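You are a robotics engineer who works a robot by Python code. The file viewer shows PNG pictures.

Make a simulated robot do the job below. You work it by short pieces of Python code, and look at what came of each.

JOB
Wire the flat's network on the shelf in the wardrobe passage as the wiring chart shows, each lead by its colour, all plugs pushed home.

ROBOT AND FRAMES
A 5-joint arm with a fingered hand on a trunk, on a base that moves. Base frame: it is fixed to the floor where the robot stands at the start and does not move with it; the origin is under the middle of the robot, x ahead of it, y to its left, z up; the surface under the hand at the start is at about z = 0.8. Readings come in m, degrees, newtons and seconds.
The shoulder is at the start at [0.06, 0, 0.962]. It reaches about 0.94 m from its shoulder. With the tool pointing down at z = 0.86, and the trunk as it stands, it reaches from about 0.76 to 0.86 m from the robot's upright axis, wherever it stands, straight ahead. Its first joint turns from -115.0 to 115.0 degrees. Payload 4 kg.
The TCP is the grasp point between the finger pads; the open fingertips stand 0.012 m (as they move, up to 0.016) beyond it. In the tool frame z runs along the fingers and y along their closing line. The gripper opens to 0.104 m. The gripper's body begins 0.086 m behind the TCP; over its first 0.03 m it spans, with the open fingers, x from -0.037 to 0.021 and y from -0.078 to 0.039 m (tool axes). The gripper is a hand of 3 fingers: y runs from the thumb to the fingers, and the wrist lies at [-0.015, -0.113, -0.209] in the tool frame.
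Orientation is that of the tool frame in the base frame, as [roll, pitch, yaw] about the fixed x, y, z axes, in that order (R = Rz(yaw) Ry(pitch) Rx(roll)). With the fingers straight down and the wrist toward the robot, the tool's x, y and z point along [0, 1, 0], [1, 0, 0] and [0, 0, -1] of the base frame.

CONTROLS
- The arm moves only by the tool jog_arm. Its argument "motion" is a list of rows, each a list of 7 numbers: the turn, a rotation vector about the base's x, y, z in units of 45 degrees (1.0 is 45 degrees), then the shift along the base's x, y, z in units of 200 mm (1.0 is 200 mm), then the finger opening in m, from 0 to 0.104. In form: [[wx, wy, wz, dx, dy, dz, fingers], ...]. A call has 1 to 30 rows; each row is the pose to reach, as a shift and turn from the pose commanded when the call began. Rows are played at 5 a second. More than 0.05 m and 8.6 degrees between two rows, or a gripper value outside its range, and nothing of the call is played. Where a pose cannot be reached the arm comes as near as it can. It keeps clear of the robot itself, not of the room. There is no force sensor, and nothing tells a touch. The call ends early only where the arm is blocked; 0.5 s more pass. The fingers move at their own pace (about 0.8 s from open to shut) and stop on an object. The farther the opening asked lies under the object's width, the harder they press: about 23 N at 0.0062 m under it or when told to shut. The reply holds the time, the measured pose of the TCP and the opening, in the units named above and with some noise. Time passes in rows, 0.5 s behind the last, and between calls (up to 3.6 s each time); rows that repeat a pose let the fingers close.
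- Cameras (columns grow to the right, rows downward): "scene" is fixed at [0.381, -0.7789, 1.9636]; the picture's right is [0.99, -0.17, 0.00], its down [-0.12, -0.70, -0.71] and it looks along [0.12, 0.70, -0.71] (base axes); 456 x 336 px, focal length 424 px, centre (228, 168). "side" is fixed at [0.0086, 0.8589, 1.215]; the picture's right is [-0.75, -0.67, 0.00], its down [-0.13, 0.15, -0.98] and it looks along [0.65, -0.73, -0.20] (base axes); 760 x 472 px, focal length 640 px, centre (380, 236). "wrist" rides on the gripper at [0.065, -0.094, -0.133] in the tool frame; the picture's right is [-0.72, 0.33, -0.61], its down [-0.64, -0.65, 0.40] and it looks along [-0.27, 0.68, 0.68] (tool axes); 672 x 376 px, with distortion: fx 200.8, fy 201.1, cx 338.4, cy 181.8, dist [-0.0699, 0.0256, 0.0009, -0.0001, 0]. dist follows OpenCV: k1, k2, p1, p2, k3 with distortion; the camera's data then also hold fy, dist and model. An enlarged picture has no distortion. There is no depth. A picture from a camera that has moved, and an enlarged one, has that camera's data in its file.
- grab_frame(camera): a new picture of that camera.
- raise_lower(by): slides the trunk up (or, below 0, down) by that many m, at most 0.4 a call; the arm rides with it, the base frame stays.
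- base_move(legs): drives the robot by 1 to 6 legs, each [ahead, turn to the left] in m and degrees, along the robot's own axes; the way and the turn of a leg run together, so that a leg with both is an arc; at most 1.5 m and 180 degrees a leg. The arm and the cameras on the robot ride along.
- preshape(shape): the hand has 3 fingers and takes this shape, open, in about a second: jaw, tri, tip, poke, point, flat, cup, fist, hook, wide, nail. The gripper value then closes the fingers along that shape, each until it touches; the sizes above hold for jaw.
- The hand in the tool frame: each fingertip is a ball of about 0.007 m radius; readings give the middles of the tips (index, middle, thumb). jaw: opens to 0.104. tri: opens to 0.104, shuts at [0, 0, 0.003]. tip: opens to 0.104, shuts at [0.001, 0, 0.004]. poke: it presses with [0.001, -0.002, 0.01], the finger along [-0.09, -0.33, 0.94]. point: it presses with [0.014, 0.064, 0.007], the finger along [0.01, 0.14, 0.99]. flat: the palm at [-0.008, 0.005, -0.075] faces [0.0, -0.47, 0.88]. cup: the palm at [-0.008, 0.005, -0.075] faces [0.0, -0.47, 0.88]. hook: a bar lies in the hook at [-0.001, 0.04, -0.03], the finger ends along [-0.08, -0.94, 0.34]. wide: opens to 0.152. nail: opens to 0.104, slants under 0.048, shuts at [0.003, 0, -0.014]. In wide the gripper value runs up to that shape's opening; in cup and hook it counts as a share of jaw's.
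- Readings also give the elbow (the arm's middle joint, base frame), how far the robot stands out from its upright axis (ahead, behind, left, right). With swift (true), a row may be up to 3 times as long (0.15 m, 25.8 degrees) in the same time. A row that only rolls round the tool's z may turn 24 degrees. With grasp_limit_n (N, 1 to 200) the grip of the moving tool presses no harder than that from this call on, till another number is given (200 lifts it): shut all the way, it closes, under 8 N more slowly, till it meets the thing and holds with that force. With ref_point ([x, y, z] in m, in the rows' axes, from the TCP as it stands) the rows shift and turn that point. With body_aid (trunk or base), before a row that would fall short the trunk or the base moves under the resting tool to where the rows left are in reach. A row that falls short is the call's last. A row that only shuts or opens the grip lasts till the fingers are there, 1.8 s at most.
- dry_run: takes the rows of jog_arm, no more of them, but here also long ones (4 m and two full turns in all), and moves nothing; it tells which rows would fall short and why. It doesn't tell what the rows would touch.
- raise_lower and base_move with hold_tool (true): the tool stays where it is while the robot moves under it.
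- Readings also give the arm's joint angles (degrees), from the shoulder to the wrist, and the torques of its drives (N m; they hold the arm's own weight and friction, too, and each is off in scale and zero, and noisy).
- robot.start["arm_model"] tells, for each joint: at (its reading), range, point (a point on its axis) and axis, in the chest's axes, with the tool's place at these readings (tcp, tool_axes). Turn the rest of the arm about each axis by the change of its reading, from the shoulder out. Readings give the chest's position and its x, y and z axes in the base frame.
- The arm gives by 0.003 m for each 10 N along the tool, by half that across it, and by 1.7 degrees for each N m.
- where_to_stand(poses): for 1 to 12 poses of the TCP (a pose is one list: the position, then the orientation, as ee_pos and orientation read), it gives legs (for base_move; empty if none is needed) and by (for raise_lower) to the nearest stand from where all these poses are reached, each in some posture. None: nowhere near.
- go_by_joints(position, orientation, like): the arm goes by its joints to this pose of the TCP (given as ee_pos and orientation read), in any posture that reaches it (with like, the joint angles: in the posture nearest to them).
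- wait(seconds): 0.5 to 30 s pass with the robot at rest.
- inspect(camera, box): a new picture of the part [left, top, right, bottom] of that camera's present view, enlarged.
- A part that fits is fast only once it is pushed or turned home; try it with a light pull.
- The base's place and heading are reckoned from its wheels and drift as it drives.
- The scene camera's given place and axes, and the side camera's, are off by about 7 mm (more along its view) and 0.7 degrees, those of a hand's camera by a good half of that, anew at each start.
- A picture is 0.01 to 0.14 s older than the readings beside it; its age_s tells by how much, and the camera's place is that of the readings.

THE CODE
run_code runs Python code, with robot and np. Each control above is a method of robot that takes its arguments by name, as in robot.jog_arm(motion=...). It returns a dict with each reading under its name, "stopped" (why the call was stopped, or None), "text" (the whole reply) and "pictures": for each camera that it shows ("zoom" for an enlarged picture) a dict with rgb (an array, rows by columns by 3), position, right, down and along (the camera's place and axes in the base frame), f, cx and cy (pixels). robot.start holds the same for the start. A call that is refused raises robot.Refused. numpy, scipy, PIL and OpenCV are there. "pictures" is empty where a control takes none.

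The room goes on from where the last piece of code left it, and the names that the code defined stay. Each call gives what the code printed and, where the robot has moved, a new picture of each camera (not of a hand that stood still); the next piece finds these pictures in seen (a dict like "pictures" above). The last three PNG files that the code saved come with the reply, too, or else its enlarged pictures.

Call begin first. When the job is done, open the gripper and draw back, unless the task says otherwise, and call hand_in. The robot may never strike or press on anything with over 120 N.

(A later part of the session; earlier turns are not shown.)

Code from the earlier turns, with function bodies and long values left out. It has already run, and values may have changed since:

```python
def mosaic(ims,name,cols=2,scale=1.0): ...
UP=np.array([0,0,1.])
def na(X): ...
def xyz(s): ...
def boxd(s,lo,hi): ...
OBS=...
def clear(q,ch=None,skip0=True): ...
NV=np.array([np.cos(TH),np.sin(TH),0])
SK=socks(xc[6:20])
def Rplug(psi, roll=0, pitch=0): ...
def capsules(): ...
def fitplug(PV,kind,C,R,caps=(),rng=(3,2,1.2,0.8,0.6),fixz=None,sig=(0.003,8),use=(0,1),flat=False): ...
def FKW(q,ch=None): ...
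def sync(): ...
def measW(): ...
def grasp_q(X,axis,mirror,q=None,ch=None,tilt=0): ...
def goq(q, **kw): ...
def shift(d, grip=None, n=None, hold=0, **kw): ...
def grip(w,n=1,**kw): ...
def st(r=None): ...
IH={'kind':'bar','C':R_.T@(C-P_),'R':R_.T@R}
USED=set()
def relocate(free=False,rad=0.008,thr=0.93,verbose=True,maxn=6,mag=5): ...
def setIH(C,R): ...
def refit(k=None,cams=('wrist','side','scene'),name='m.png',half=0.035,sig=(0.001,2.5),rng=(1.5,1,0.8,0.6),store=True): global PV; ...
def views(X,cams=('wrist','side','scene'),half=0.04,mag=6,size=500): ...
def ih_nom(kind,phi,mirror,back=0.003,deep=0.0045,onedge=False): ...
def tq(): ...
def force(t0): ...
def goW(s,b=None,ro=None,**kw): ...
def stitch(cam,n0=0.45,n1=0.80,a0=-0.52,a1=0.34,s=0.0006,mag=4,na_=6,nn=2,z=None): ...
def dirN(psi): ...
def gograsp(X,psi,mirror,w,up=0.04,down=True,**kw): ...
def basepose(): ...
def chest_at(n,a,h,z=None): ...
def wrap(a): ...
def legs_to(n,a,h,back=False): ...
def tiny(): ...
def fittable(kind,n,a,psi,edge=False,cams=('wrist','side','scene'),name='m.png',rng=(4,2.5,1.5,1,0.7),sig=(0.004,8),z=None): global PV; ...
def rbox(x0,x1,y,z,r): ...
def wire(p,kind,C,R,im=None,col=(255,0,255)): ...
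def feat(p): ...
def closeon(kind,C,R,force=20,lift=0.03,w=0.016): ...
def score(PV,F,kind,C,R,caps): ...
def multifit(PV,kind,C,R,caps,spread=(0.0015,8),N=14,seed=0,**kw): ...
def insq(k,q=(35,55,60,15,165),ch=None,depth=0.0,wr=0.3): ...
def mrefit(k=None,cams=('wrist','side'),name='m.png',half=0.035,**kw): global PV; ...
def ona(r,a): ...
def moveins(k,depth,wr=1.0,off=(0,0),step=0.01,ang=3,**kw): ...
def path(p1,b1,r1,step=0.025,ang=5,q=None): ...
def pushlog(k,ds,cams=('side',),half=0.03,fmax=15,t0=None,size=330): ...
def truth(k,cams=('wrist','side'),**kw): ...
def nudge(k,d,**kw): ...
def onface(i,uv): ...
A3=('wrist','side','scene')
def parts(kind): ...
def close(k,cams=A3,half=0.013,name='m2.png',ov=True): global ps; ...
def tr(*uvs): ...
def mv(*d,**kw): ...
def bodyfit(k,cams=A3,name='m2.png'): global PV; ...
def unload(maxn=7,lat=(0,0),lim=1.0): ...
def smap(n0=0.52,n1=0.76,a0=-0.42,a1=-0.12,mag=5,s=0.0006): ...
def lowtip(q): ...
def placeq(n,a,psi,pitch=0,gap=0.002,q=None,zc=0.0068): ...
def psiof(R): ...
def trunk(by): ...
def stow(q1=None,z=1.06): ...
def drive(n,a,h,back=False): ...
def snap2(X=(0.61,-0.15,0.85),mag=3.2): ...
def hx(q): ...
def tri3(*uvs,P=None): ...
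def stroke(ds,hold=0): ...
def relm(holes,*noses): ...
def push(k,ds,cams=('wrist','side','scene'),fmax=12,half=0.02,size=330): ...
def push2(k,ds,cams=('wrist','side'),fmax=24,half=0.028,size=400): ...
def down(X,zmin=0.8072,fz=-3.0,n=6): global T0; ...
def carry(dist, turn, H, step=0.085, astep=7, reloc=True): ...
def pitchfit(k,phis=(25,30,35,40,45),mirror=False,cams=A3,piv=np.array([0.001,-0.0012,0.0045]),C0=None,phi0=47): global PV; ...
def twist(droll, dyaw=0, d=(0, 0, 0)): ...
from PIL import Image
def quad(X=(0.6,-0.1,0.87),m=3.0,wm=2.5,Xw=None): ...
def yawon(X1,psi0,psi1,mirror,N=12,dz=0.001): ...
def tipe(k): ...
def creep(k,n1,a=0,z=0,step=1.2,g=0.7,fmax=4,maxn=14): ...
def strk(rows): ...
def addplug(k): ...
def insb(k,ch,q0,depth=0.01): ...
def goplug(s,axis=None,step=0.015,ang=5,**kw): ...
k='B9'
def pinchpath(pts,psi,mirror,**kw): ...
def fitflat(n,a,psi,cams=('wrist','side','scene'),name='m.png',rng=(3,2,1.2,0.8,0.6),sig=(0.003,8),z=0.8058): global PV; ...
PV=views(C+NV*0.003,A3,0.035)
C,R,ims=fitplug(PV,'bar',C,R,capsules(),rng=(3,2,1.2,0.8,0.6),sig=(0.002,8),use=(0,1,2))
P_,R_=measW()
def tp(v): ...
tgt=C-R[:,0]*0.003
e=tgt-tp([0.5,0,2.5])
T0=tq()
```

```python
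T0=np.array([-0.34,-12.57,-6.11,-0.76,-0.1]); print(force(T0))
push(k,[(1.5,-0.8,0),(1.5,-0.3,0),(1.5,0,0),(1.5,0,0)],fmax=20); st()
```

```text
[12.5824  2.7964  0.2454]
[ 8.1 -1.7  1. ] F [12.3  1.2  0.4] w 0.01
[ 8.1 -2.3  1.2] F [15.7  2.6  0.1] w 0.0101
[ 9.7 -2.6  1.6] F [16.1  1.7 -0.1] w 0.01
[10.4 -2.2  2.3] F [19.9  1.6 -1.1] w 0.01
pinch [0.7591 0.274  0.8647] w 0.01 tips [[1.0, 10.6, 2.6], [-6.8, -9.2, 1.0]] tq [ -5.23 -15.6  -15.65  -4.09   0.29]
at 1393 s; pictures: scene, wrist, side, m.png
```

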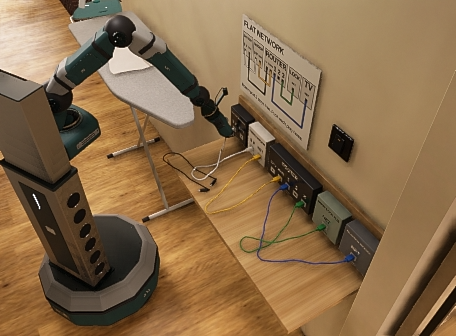

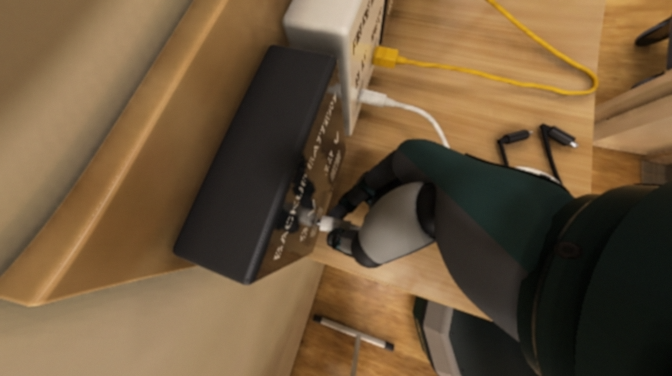

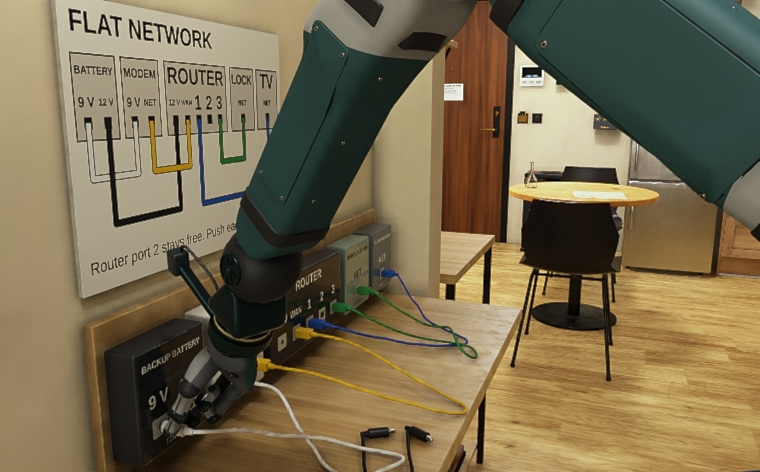

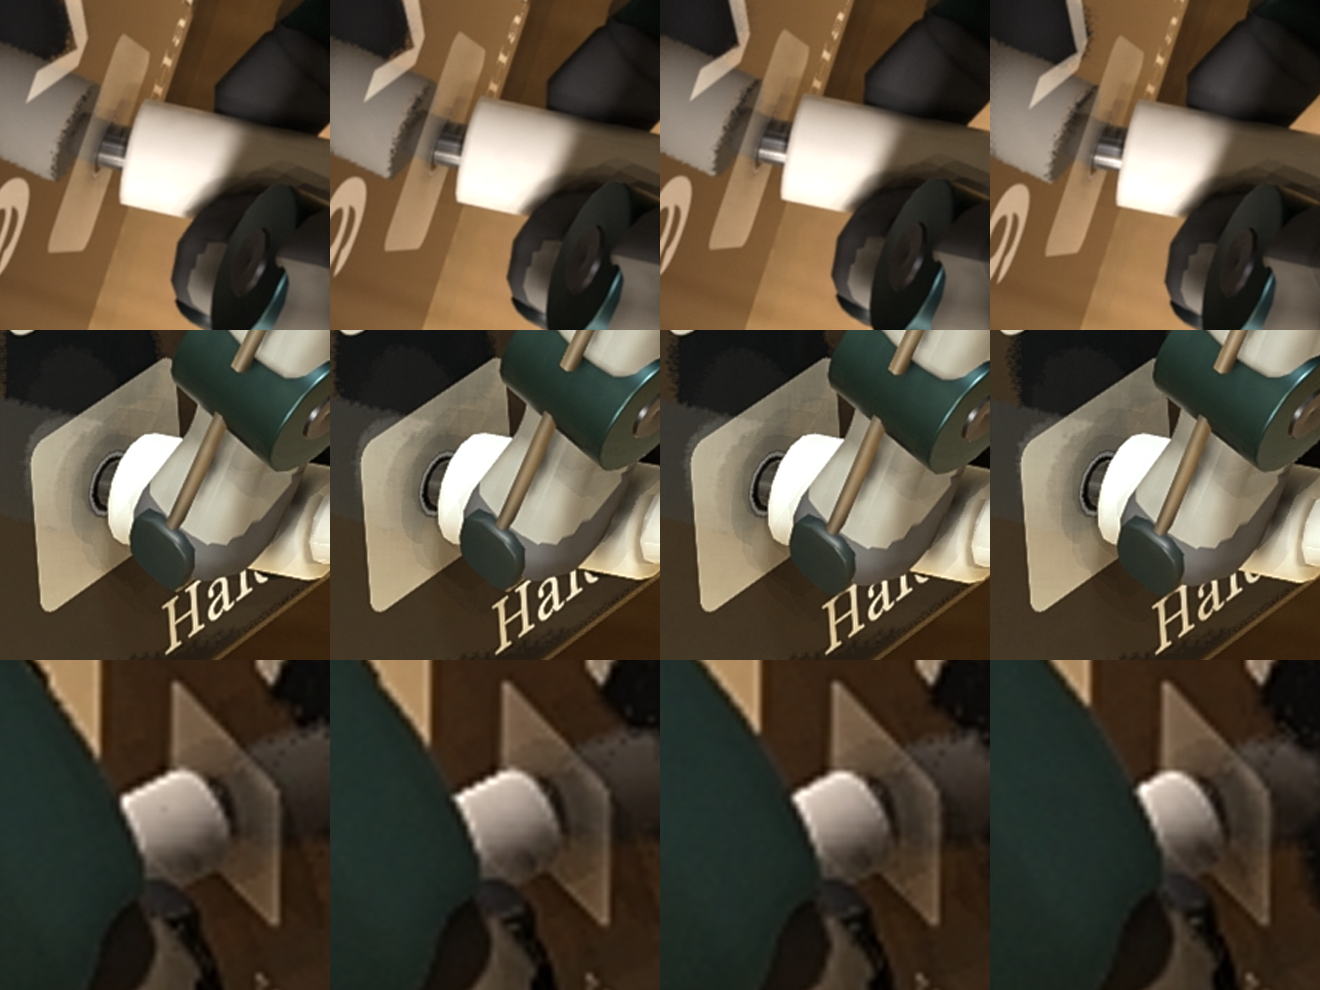

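```python
unload(lim=2); st()
C=SK[k]+NV*(0.0067-0.023); R=Rplug(0,0); PV=views(C+NV*0.003,A3,0.03)
C,R,ims=fitplug(PV,'bar',C,R,capsules(),rng=(3,2,1.2,0.8,0.6),sig=(0.002,8),use=(0,1,2)); mosaic(ims,'m.png',3); setIH(C,R); print(tipe(k))
```

```text
unloaded [ 0.1 -1.6  1.7]
pinch [0.757  0.2748 0.8632] w 0.0103 tips [[1.8, 11.2, 2.9], [-1.8, -9.6, 1.8]] tq [  0.58 -13.67  -7.33  -1.1   -0.04] 
n,a,z [0.7584 0.2742 0.8634] psi 4.7 pitch -2.5 roll 1.5 | in hand: C [1.5 0.4 5. ] phi 35.2 skew -7.0
[6.5811 0.526  0.5761]
at 1395 s; pictures: scene, wrist, side, m.png
```

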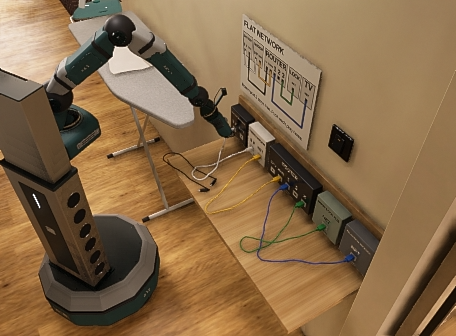

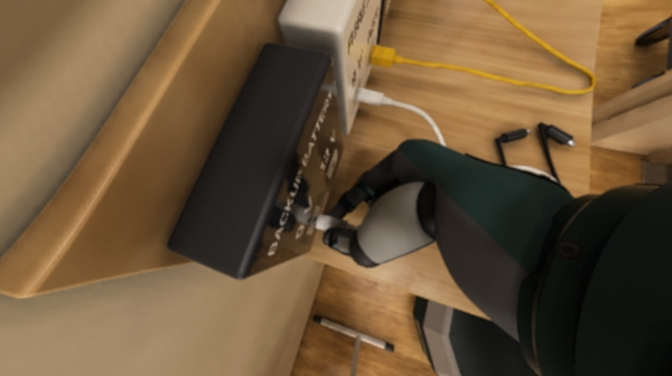

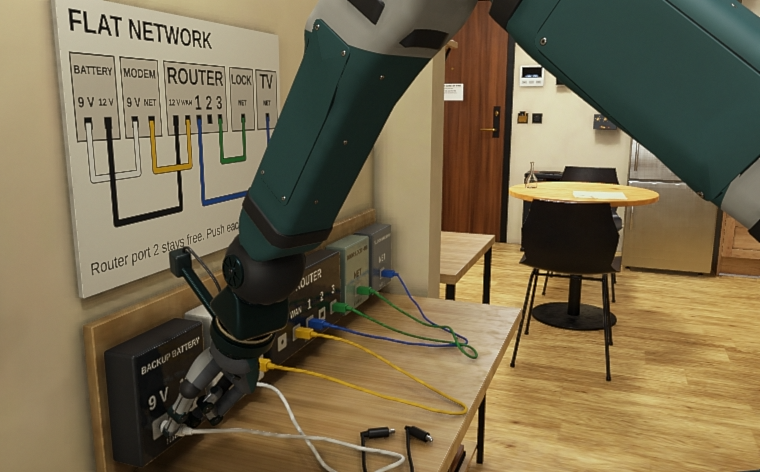

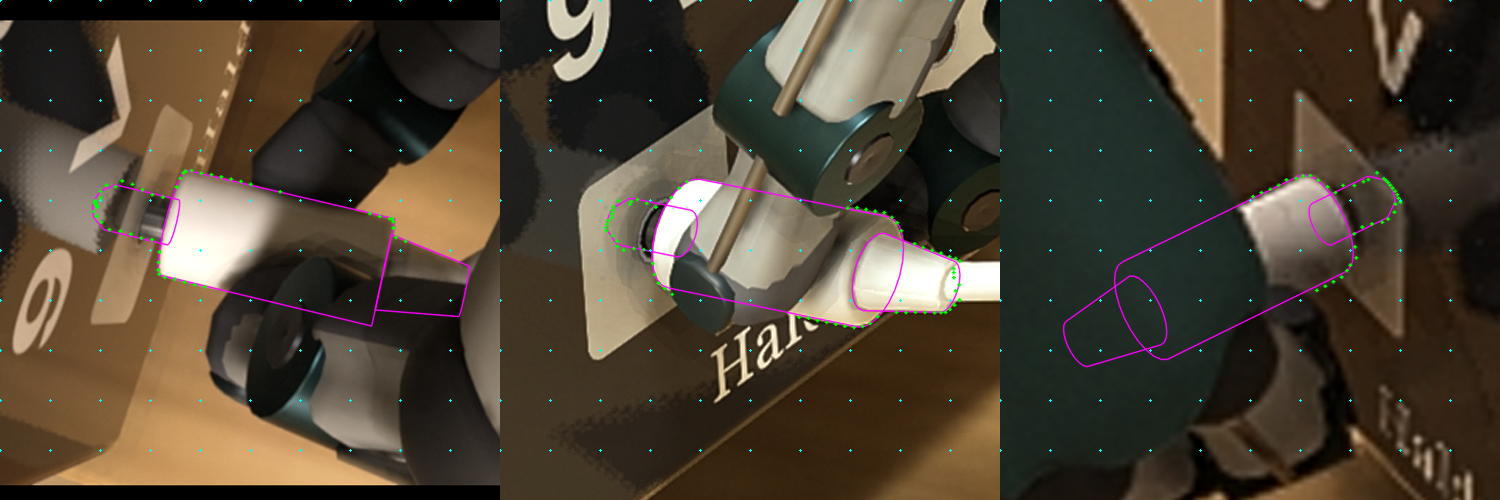

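```python
mv(0.5,1.8,0.4); print(force(T0),tipe(k))
push(k,[(2,0.6,0),(2,0.6,0),(2,0.6,0),(1.5,0.4,0)],fmax=18); st()
```

```text
[1.5319 1.3881 1.4855] [6.0855 2.3263 1.5182]
[ 7.3  1.3 -0.3] F [7.3 2.7 0.5] w 0.0099
[8.1 2.7 0.4] F [ 9.4  3.1 -0.1] w 0.0099
[11.   3.9  0.4] F [8.6 3.6 0.9] w 0.0099
[11.   3.5  2.2] F [11.2  4.9  0.9] w 0.0099
pinch [0.7614 0.2776 0.8648] w 0.0099 tips [[2.7, 10.5, 4.1], [-2.2, -9.8, 0.9]] tq [ -5.48 -14.83 -11.53  -2.45   0.07]
at 1397 s; pictures: scene, wrist, side, m.png
```

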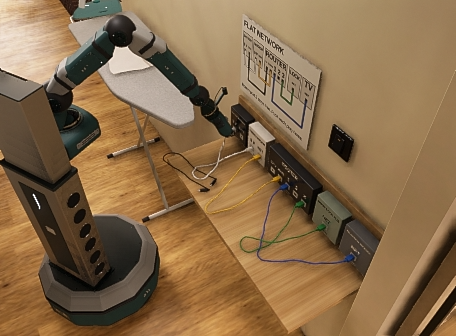

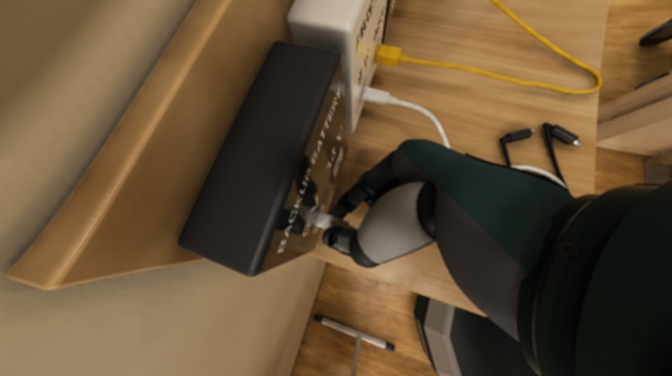

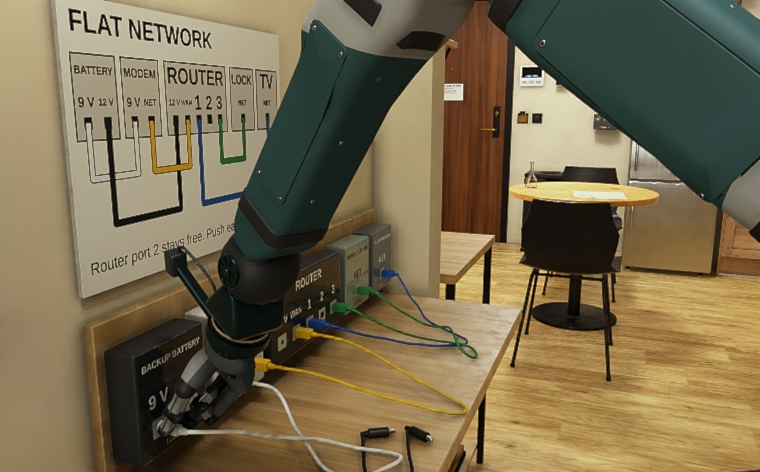

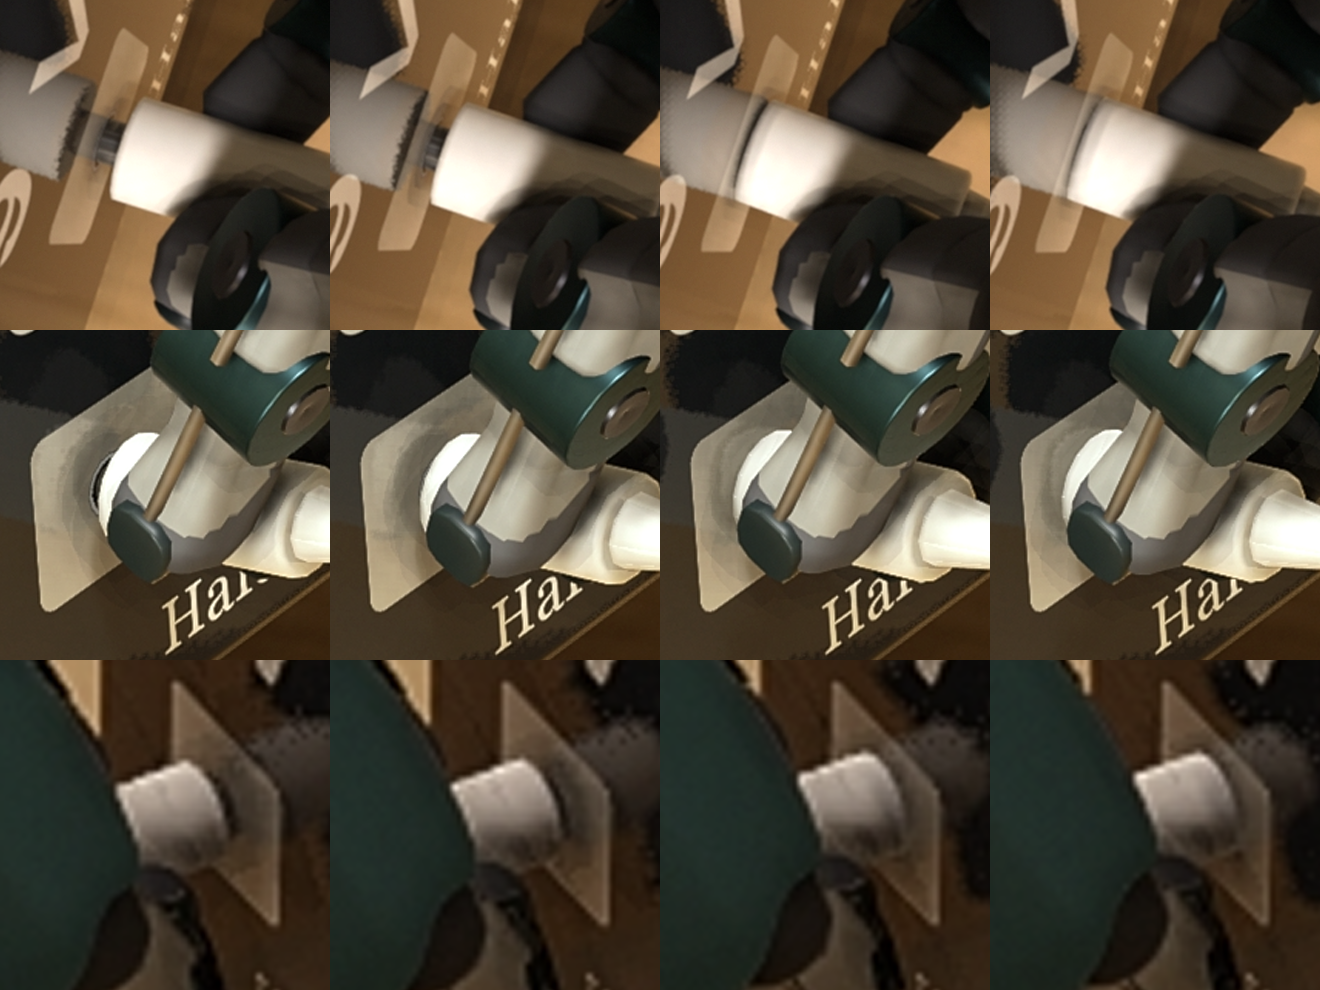

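```python
push(k,[(1.5,0,0),(1.5,0,0)],fmax=18); st()
unload(lat=(-0.25,0)); st()
grip(0,grasp_limit_n=8); grip(0.018,2); grip(0.025,1); Rz=measW()[1][:,2]; shift(-Rz*0.03,n=4,mincl=-0.006); 
ps=views(SK[k]-NV*0.008,A3,0.02); mosaic([p['rgb'] for p in ps],'m2.png',3)
```

```text
[10.9  2.8  1. ] F [13.8  3.3 -1.1] w 0.0099
[12.9  3.2  1.7] F [17.2  7.4 -0.4] w 0.0106
pinch [0.7633 0.2773 0.8644] w 0.0106 tips [[1.0, 11.4, 4.2], [-3.2, -11.1, 0.9]] tq [ -8.06 -15.28 -12.7   -3.36   0.09] 
unloaded [-1.2  2.   1.6]
pinch [0.7614 0.2758 0.8634] w 0.0103 tips [[0.5, 11.1, 3.5], [-1.9, -11.1, 2.0]] tq [ -1.41 -13.15  -6.01  -0.47  -0.06]
at 1405 s; pictures: scene, wrist, side, m.png, m2.png
```

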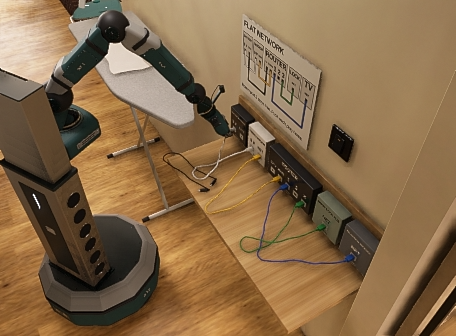

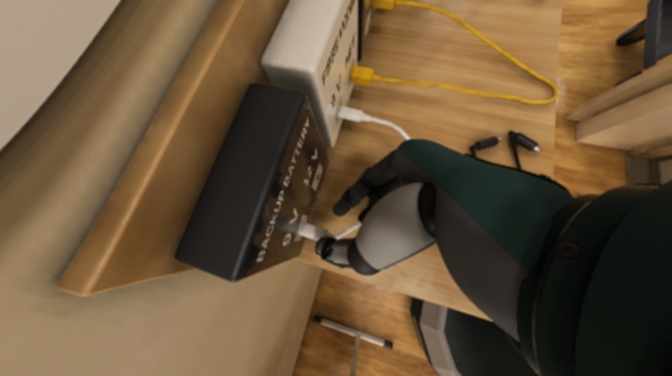

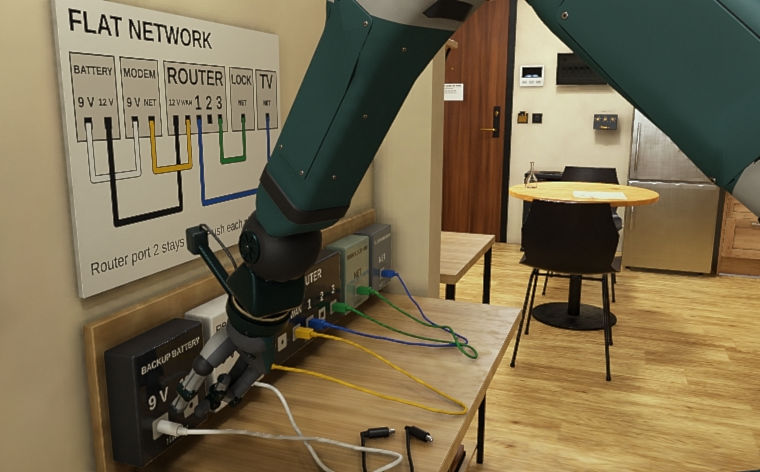

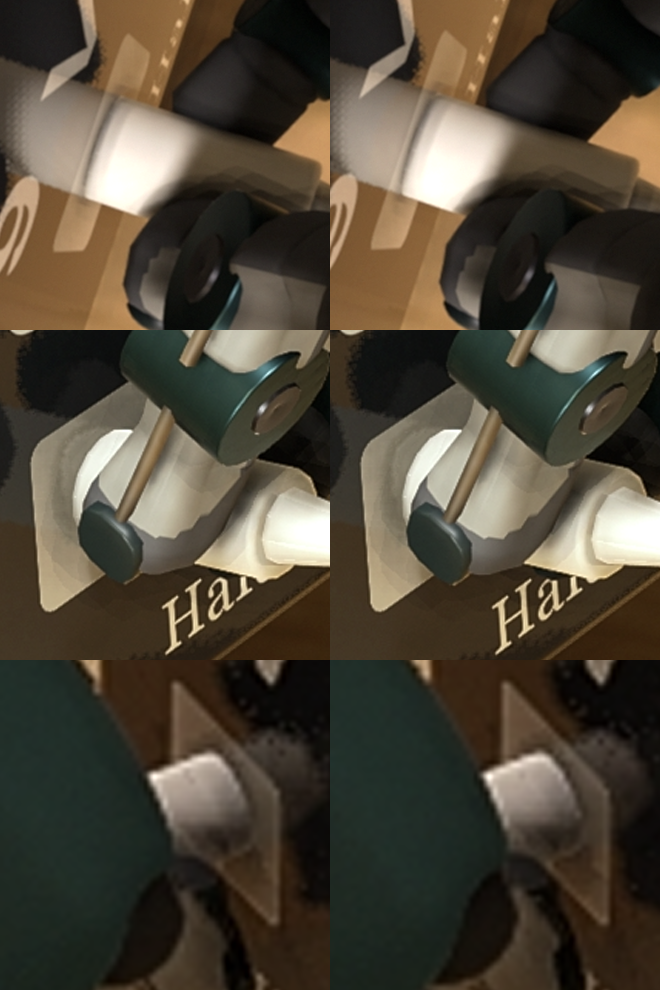

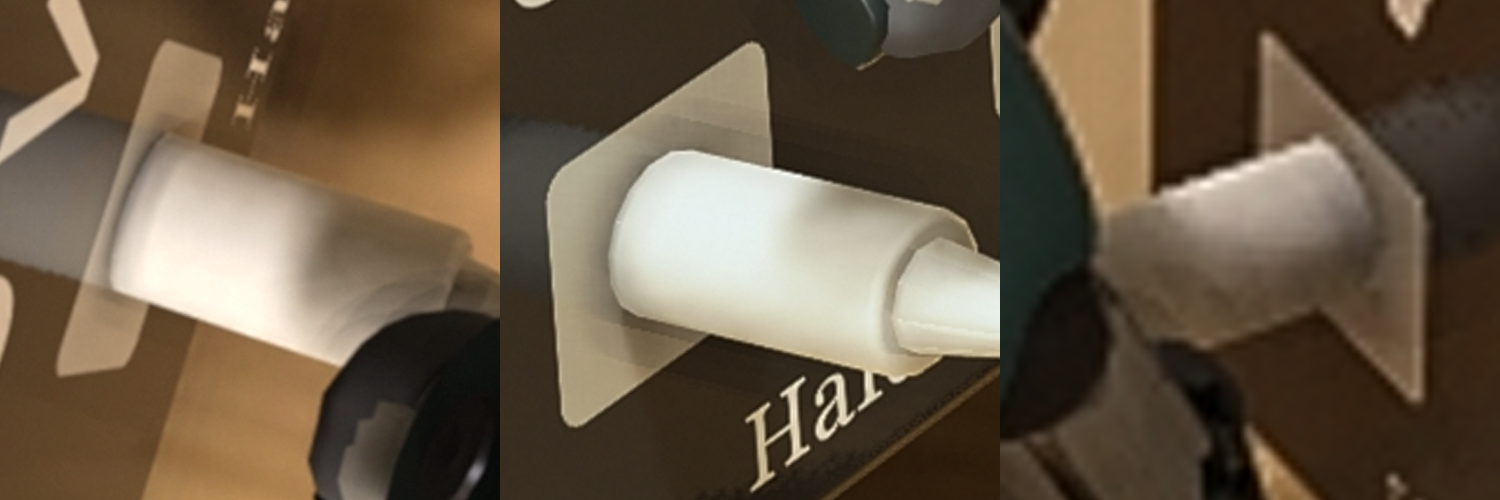

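```python
USED.add('B9'); shift(-Rz*0.03+UP*0.02,n=3); addplug('B9')
goW((0.62,0.20,1.0),50,90)
im=stitch('wrist',n0=0.44,n1=0.80,a0=-0.10,a1=0.40,s=0.0005,na_=4); Image.fromarray(np.asarray(im)).save('top.png')
im=stitch('scene',n0=0.44,n1=0.80,a0=-0.10,a1=0.40,s=0.0005,na_=3); Image.fromarray(np.asarray(im)).save('top2.png')
```

```text
at 1408 s; pictures: scene, wrist, side, top.png, top2.png
```

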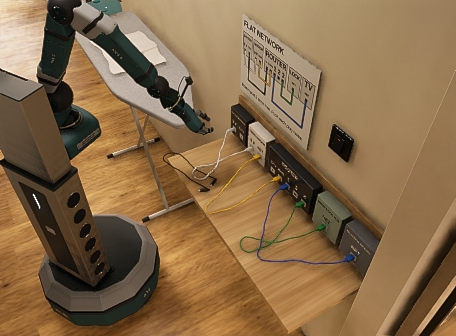

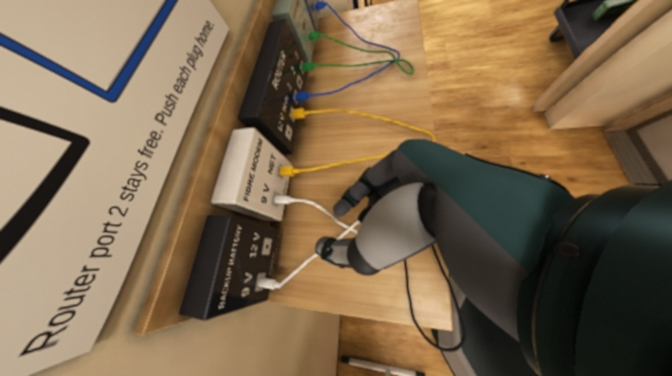

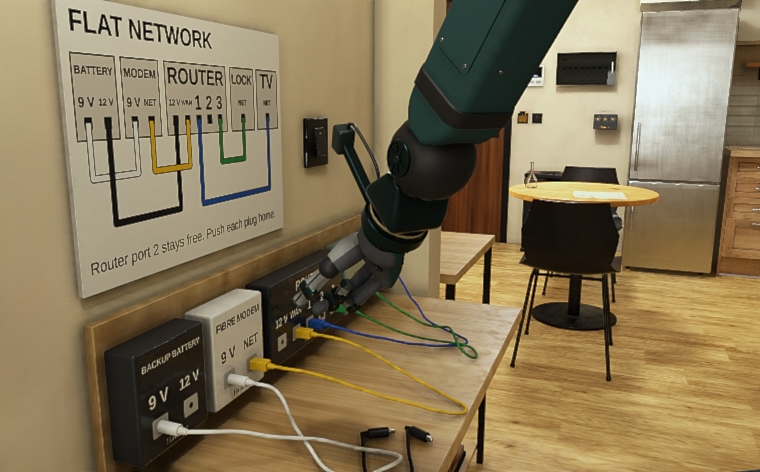

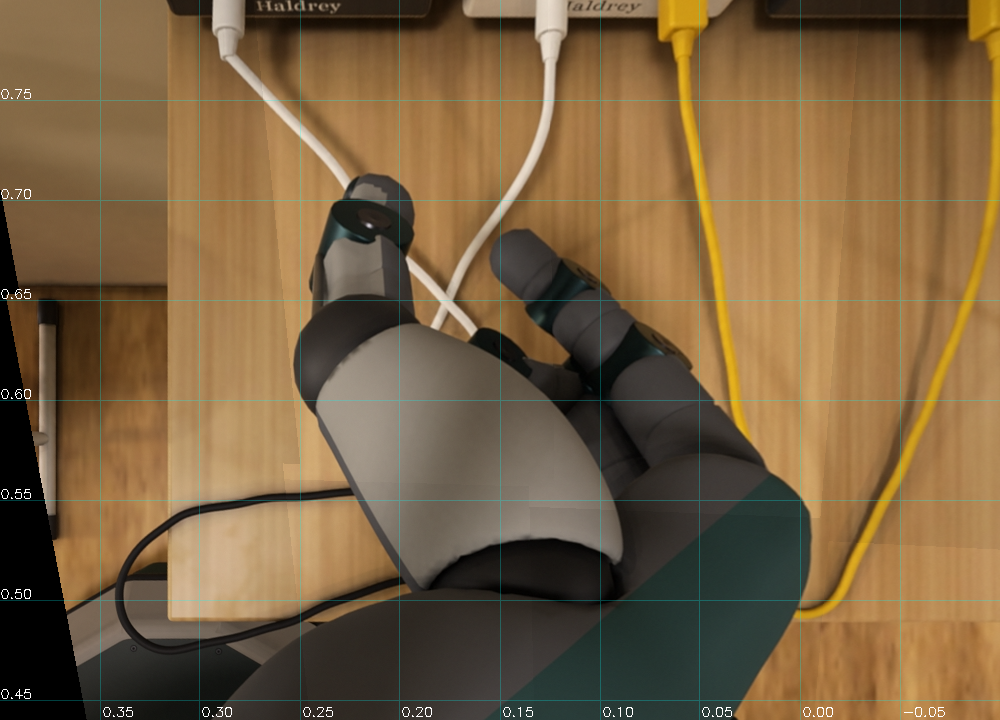

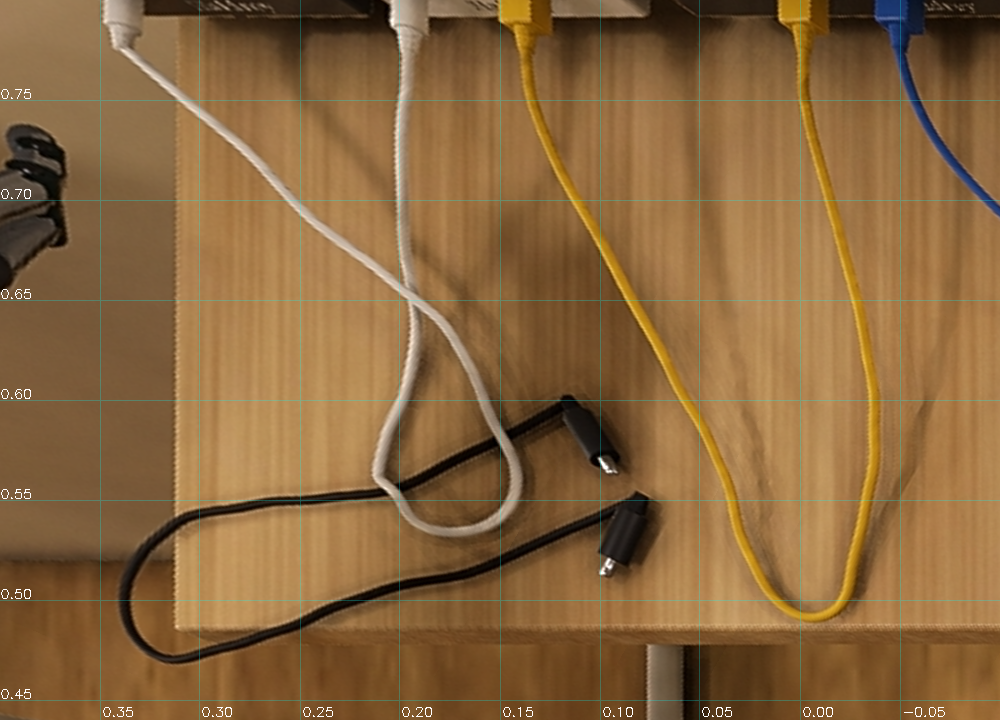

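```python
print(basepose())
```

```text
[ 0.1219  0.4493 30.2906]
at 1408 s; pictures: none, as the robot has not moved
```

```python
def caps_at(q,ch=None,w=0.012):
    P,R=FKW(q,ch); i=np.array([0.001,0.005+w/2,0.003]); t=np.array([0,-0.005-w/2,0.002]); di=i[1]-0.0155; dt=t[1]+0.016
    L=[([i[0],i[1]-0.0008,i[2]+0.002],[0.002,0.025+di*.85,-0.009],0.008,'i1'),([0.002,0.025+di*.85,-0.009],[0.004,0.033+di*.6,-0.034],0.0105,'i2'),([0.004,0.033+di*.6,-0.034],[0.007,0.032,-0.085],0.011,'i3'),
       ([t[0],t[1]+0.0008,t[2]+0.002],[0.001,-0.026+dt*.8,-0.015],0.0085,'t1'),([0.001,-0.026+dt*.8,-0.015],[0.002,-0.035+dt*.5,-0.05],0.012,'t2'),([0.002,-0.035+dt*.5,-0.055],[0.004,-0.027,-0.09],0.017,'t3'),
       ([-0.015,0.033,-0.032],[-0.012,0.004,-0.032],0.01,'m1'),([-0.012,0.004,-0.032],[-0.01,-0.004,-0.047],0.009,'m2'),([-0.015,0.033,-0.032],[-0.015,0.032,-0.085],0.011,'m3'),([-0.004,0.025,-0.09],[-0.012,-0.06,-0.14],0.03,'palm')]
    return [(P+R@np.array(a),P+R@np.array(b),r,nm) for a,b,r,nm in L]
def fclear(q,ch=None,w=0.012,obs=None):
    out={}
    for o in obs or [o for o in OBS if o[0]=='p' and o!='pillar']+['dev']:
        out[o]=min((round((boxd(na(a+(b-a)*t),*OBS[o])-r)*1000,1),nm) for a,b,r,nm in caps_at(q,ch,w) for t in np.linspace(0,1,6))
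    return {o:(float(v[0]),v[1]) for o,v in out.items() if v[0]<25}
IHs=dict(IH)
for kk in ('B12','R12'):
  for nb,ab in ((0.122,0.449),(0.06,0.31),(0.10,0.15),(0.10,0.0)):
    ch=chest_at(nb,ab,30)
    for mirror in (False,True):
      for phi in (35,45):
        ih_nom('bar',phi,mirror); 
        best=None
        for r0 in ((60,100) if not mirror else (-90,-130,-160)):
            q,e=insb(kk,ch,[50,40,105,0,r0])
            if e<0.5 and (best is None or abs(q[4])<abs(best[4])): best=q
        if best is None: print(kk,nb,ab,mirror,phi,'none'); continue
        R_=FKW(best,ch)[1]
        print(kk,nb,ab,"A'" if mirror else 'A ',phi,best.round(0),'z',np.round(na(R_[:,2]),2),fclear(best,ch,0.022),clear(best,ch))
IH.update(IHs)
```

```text
B12 0.122 0.449 A  35 [57. 45. 99.  6. 82.] z [ 0.57  0.37 -0.73] {'pM9': (18.2, 'i3'), 'pB9': (24.2, 't1'), 'dev': (7.8, 'i1')} (np.float64(0.0213), 'h1', 'pM9')
B12 0.122 0.449 A  45 [ 57.  44. 105.  -9.  87.] z [ 0.71  0.31 -0.64] {'pM9': (20.1, 'i3'), 'pB9': (22.0, 't2'), 'dev': (7.8, 'i1')} (np.float64(0.0236), 'h1', 'pM9')
B12 0.122 0.449 A' 35 [  50.   44.   99.    8. -136.] z [ 0.57 -0.66 -0.48] {'pB9': (-15.0, 'm3'), 'dev': (8.7, 't1')} (np.float64(-0.0079), 'h1', 'pB9')
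B12 0.122 0.449 A' 45 [  51.   44.  105.   -7. -147.] z [ 0.71 -0.62 -0.33] {'pB9': (-8.3, 'm1'), 'dev': (8.7, 't1')} (np.float64(-0.0072), 'h3', 'pB9')
B12 0.06 0.31 A  35 [43. 47. 94. 11. 97.] z [ 0.57  0.47 -0.67] {'pM9': (12.8, 'i3'), 'dev': (7.8, 'i1')} (np.float64(0.0185), 'h1', 'pM9')
B12 0.06 0.31 A  45 [ 43.  46. 100.  -2. 105.] z [ 0.71  0.43 -0.56] {'pM9': (16.3, 'i3'), 'dev': (7.8, 'i1')} (np.float64(0.0218), 'h1', 'pM9')
B12 0.06 0.31 A' 35 [  37.   48.   90.   15. -121.] z [ 0.57 -0.59 -0.57] {'pB9': (-15.4, 'm3'), 'dev': (8.7, 't1')} (np.float64(-0.0081), 'h1', 'pB9')
B12 0.06 0.31 A' 45 [  37.   46.   97.    2. -130.] z [ 0.71 -0.56 -0.44] {'pB9': (-13.8, 'm3'), 'dev': (8.7, 't1')} (np.float64(-0.0017), 'h1', 'pB9')
B12 0.1 0.15 A  35 [ 29.  41. 107.   5. 114.] z [ 0.57  0.56 -0.6 ] {'pM9': (8.5, 'i3'), 'dev': (7.8, 'i1')} (np.float64(0.0172), 'h4', 'pM9')
B12 0.1 0.15 A  45 [ 28.  41. 112.  -7. 123.] z [ 0.71  0.52 -0.47] {'pM9': (15.1, 'i3'), 'dev': (7.8, 'i1')} (np.float64(0.0217), 'h1', 'pM9')
B12 0.1 0.15 A' 35 [  22.   42.  100.   10. -104.] z [ 0.57 -0.51 -0.64] {'pB9': (-8.8, 'm3'), 'dev': (8.7, 't1')} (np.float64(-0.0078), 'h1', 'pB9')
B12 0.1 0.15 A' 45 [  22.   41.  107.   -3. -112.] z [ 0.71 -0.47 -0.53] {'pB9': (-12.9, 'm3'), 'dev': (8.7, 't1')} (np.float64(-0.0019), 'h1', 'pB9')
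B12 0.1 0.0 A  35 [ 14.  44. 102.   6. 130.] z [ 0.57  0.64 -0.52] {'pM9': (5.8, 'i3'), 'dev': (7.8, 'i1')} (np.float64(0.0117), 'h4', 'pM9')
B12 0.1 0.0 A  45 [ 14.  44. 107.  -7. 141.] z [ 0.71  0.6  -0.37] {'pM9': (15.0, 'i3'), 'dev': (7.8, 'i1')} (np.float64(0.0199), 'h4', 'pM9')
B12 0.1 0.0 A' 35 [  9.  46.  93.  12. -89.] z [ 0.57 -0.43 -0.7 ] {'pB9': (-3.9, 'i3'), 'dev': (8.7, 't1')} (np.float64(-0.0048), 'h1', 'pB9')
B12 0.1 0.0 A' 45 [  9.  44. 100.  -1. -95.] z [ 0.71 -0.37 -0.6 ] {'pB9': (-4.6, 'm3'), 'dev': (8.7, 't1')} (np.float64(-0.0014), 'h1', 'pB9')
R12 0.122 0.449 A  35 [72. 60. 70. 12. 63.] z [ 0.57  0.2  -0.79] {'pRW': (-2.6, 'i2'), 'dev': (7.8, 'i1')} (np.float64(0.0054), 'h1', 'pRW')
R12 0.122 0.449 A  45 [72. 58. 80. -8. 66.] z [ 0.71  0.1  -0.7 ] {'pRW': (-0.5, 'i2'), 'dev': (7.8, 'i1')} (np.float64(0.0074), 'h1', 'pRW')
R12 0.122 0.449 A' 35 [  67.   58.   74.   12. -156.] z [ 0.57 -0.75 -0.34] {'pMN': (-0.9, 'm3'), 'pRW': (24.4, 't1'), 'dev': (8.7, 't1')} (np.float64(0.0082), 'h4', 'pMN')
R12 0.122 0.449 A' 45 [  68.   58.   83.   -6. -169.] z [ 0.71 -0.69 -0.14] {'pMN': (15.7, 'palm'), 'dev': (8.7, 't1')} (np.float64(0.0224), 'h4', 'pMN')
R12 0.06 0.31 A  35 [61. 57. 74. 17. 77.] z [ 0.57  0.34 -0.75] {'pRW': (-7.3, 'i2'), 'dev': (7.8, 'i1')} (np.float64(-0.0013), 'h1', 'pRW')
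R12 0.06 0.31 A  45 [61. 55. 83.  1. 82.] z [ 0.71  0.27 -0.65] {'pRW': (-8.0, 'i2'), 'dev': (7.8, 'i1')} (np.float64(-0.0007), 'h1', 'pRW')
R12 0.06 0.31 A' 35 [  55.   56.   76.   18. -141.] z [ 0.57 -0.68 -0.45] {'pMN': (-0.5, 'm3'), 'pRW': (22.1, 't1'), 'dev': (8.7, 't1')} (np.float64(0.0094), 'h4', 'pMN')
R12 0.06 0.31 A' 45 [  55.   55.   84.    3. -152.] z [ 0.71 -0.65 -0.29] {'pMN': (10.4, 'm3'), 'pRW': (24.4, 't1'), 'dev': (8.7, 't1')} (np.float64(0.0209), 'h4', 'pMN')
R12 0.1 0.15 A  35 [ 50.  44. 100.   7.  90.] z [ 0.57  0.43 -0.7 ] {'pRW': (-11.3, 'i2'), 'dev': (7.8, 'i1')} (np.float64(-0.0061), 'h1', 'pRW')
R12 0.1 0.15 A  45 [ 50.  44. 106.  -6.  97.] z [ 0.71  0.38 -0.6 ] {'pRW': (-9.9, 'i2'), 'dev': (7.8, 'i1')} (np.float64(-0.0035), 'h1', 'pRW')
R12 0.1 0.15 A' 35 [  43.   44.   98.   10. -128.] z [ 0.57 -0.62 -0.53] {'pMN': (4.2, 'm3'), 'pRW': (20.4, 't1'), 'dev': (8.7, 't1')} (np.float64(0.013), 'h4', 'pMN')
R12 0.1 0.15 A' 45 [  43.   44.  105.   -4. -137.] z [ 0.71 -0.59 -0.39] {'pMN': (9.8, 'm3'), 'pRW': (21.9, 't1'), 'dev': (8.7, 't1')} (np.float64(0.0211), 'h4', 'pMN')
R12 0.1 0.0 A  35 [ 36.  41. 106.   6. 106.] z [ 0.57  0.52 -0.63] {'pRW': (-13.0, 'i2'), 'pR1': (19.7, 'i3'), 'dev': (7.8, 'i1')} (np.float64(-0.0088), 'h1', 'pRW')
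R12 0.1 0.0 A  45 [ 36.  41. 111.  -7. 114.] z [ 0.71  0.48 -0.52] {'pRW': (-9.8, 'i2'), 'pR1': (24.3, 'i3'), 'dev': (7.8, 'i1')} (np.float64(-0.0035), 'h1', 'pRW')
R12 0.1 0.0 A' 35 [  29.   42.  101.   10. -112.] z [ 0.57 -0.55 -0.61] {'pMN': (9.7, 'm3'), 'pRW': (18.8, 't1'), 'dev': (8.7, 't1')} (np.float64(0.0164), 'h3', 'dev')
R12 0.1 0.0 A' 45 [  29.   41.  108.   -3. -120.] z [ 0.71 -0.51 -0.49] {'pMN': (11.3, 'm3'), 'pRW': (19.6, 't1'), 'dev': (8.7, 't1')} (np.float64(0.024), 'h3', 'dev')
at 1408 s; pictures: none, as the robot has not moved
```

```python
X=xyz((0.583,0.104,0.807))
q,phi,e=grasp_q(X,dirN(-146),True,[60,30,120,10,20]); print(q.round(1),phi,e,clear(q))
q,phi,e=grasp_q(X+UP*0.07,dirN(-146),True,q); print(q.round(1))
goq(q,grip=0.024); sync()
C,R=fitflat(0.583,0.104,-146,rng=(4,3,2,1.2,0.8,0.6))
```

```text
[ 75.2  43.9 113.1 -14.7  13.7] -8.356775351623986 4.240693639617729e-12 (np.float64(0.0355), 'h1', 'shelf')
[ 75.2  33.8 115.   -6.6  13.7]
n,a,z [0.5802 0.1034 0.8047] psi -146.9 pitch 0.0 roll -0.0
at 1412 s; pictures: scene, wrist, side, m.png
```

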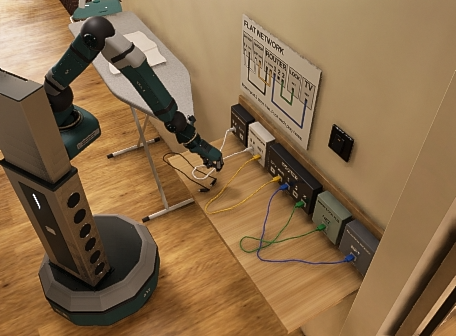

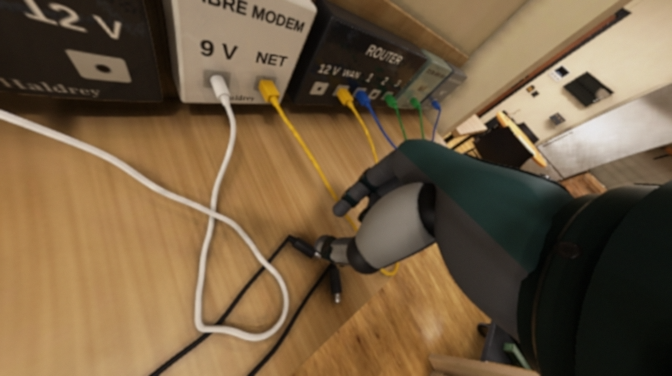

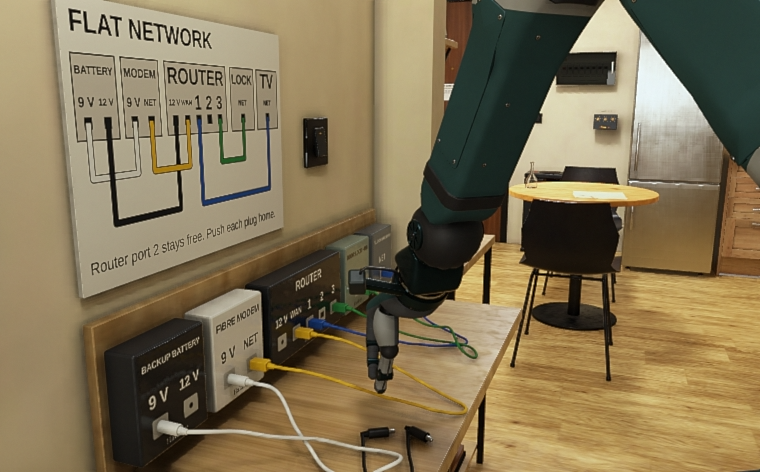

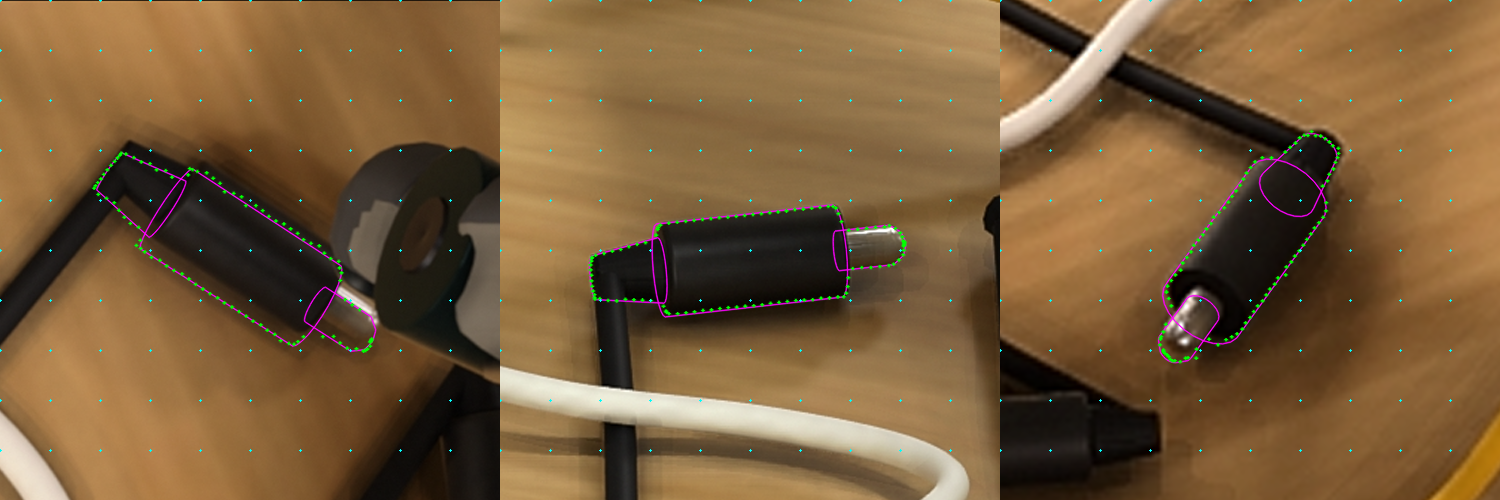

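```python
relocate(thr=0.86)
X=C-R[:,0]*0.001; X[2]=0.807
gograsp(X,-147,True,0.021)
down(X,zmin=0.8062,fz=-3.5,n=7)
IH['kind']='bar'; setIH(C,R)
grip(0.016,2); grip(0,grasp_limit_n=5); st(); grip(0,grasp_limit_n=12); st()
shift(UP*0.015,n=4); st()
refit(sig=(0.002,6),rng=(3,2,1.2,0.8,0.6))
```

```text
reloc ['R12', 'R2'] d(n,a,z) mm [-0.8  0.6 -0.2] rot [ 0.01  0.01 -0.04] res mm 0.03
q [ 75.3  43.9 113.5 -15.3  14.9] phi -9.1 err 0.00 (np.float64(0.0348), 'h1', 'shelf')
[0.5819 0.1029 0.809 ] [ 1.1 -0.  -1.2]
[0.5799 0.1048 0.8083] [ 0.4  0.3 -0.2]
[0.5805 0.1035 0.8069] [-0.5  0.7 -0.1]
[0.5804 0.1034 0.8068] [ 0.8  0.1 -3.7]
n,a,z [0.5802 0.1034 0.8047] psi -146.9 pitch 0.0 roll -0.0 | in hand: C [-0.5 -0.1  6.5] phi -9.1 skew 0.3
pinch [0.581  0.1039 0.8062] w 0.016 tips [[0.8, 11.5, 3.3], [0.1, -12.7, 2.1]] tq [ -0.01 -11.17  -4.36  -0.65  -0.03] 
pinch [0.5808 0.1039 0.8061] w 0.0164 tips [[2.0, 10.0, 1.9], [0.8, -11.3, 1.9]] tq [  0.06 -11.33  -4.5   -0.7   -0.03] 
pinch [0.5808 0.1055 0.8201] w 0.0159 tips [[2.0, 10.0, 1.9], [0.0, -11.3, 1.8]] tq [ -0.43 -12.13  -5.01  -0.78   0.02] 
n,a,z [0.5807 0.1043 0.8183] psi -144.1 pitch 0.8 roll -10.6 | in hand: C [-1.   0.9  6.2] phi -8.4 skew 3.0
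at 1420 s; pictures: scene, wrist, side, m.png
```

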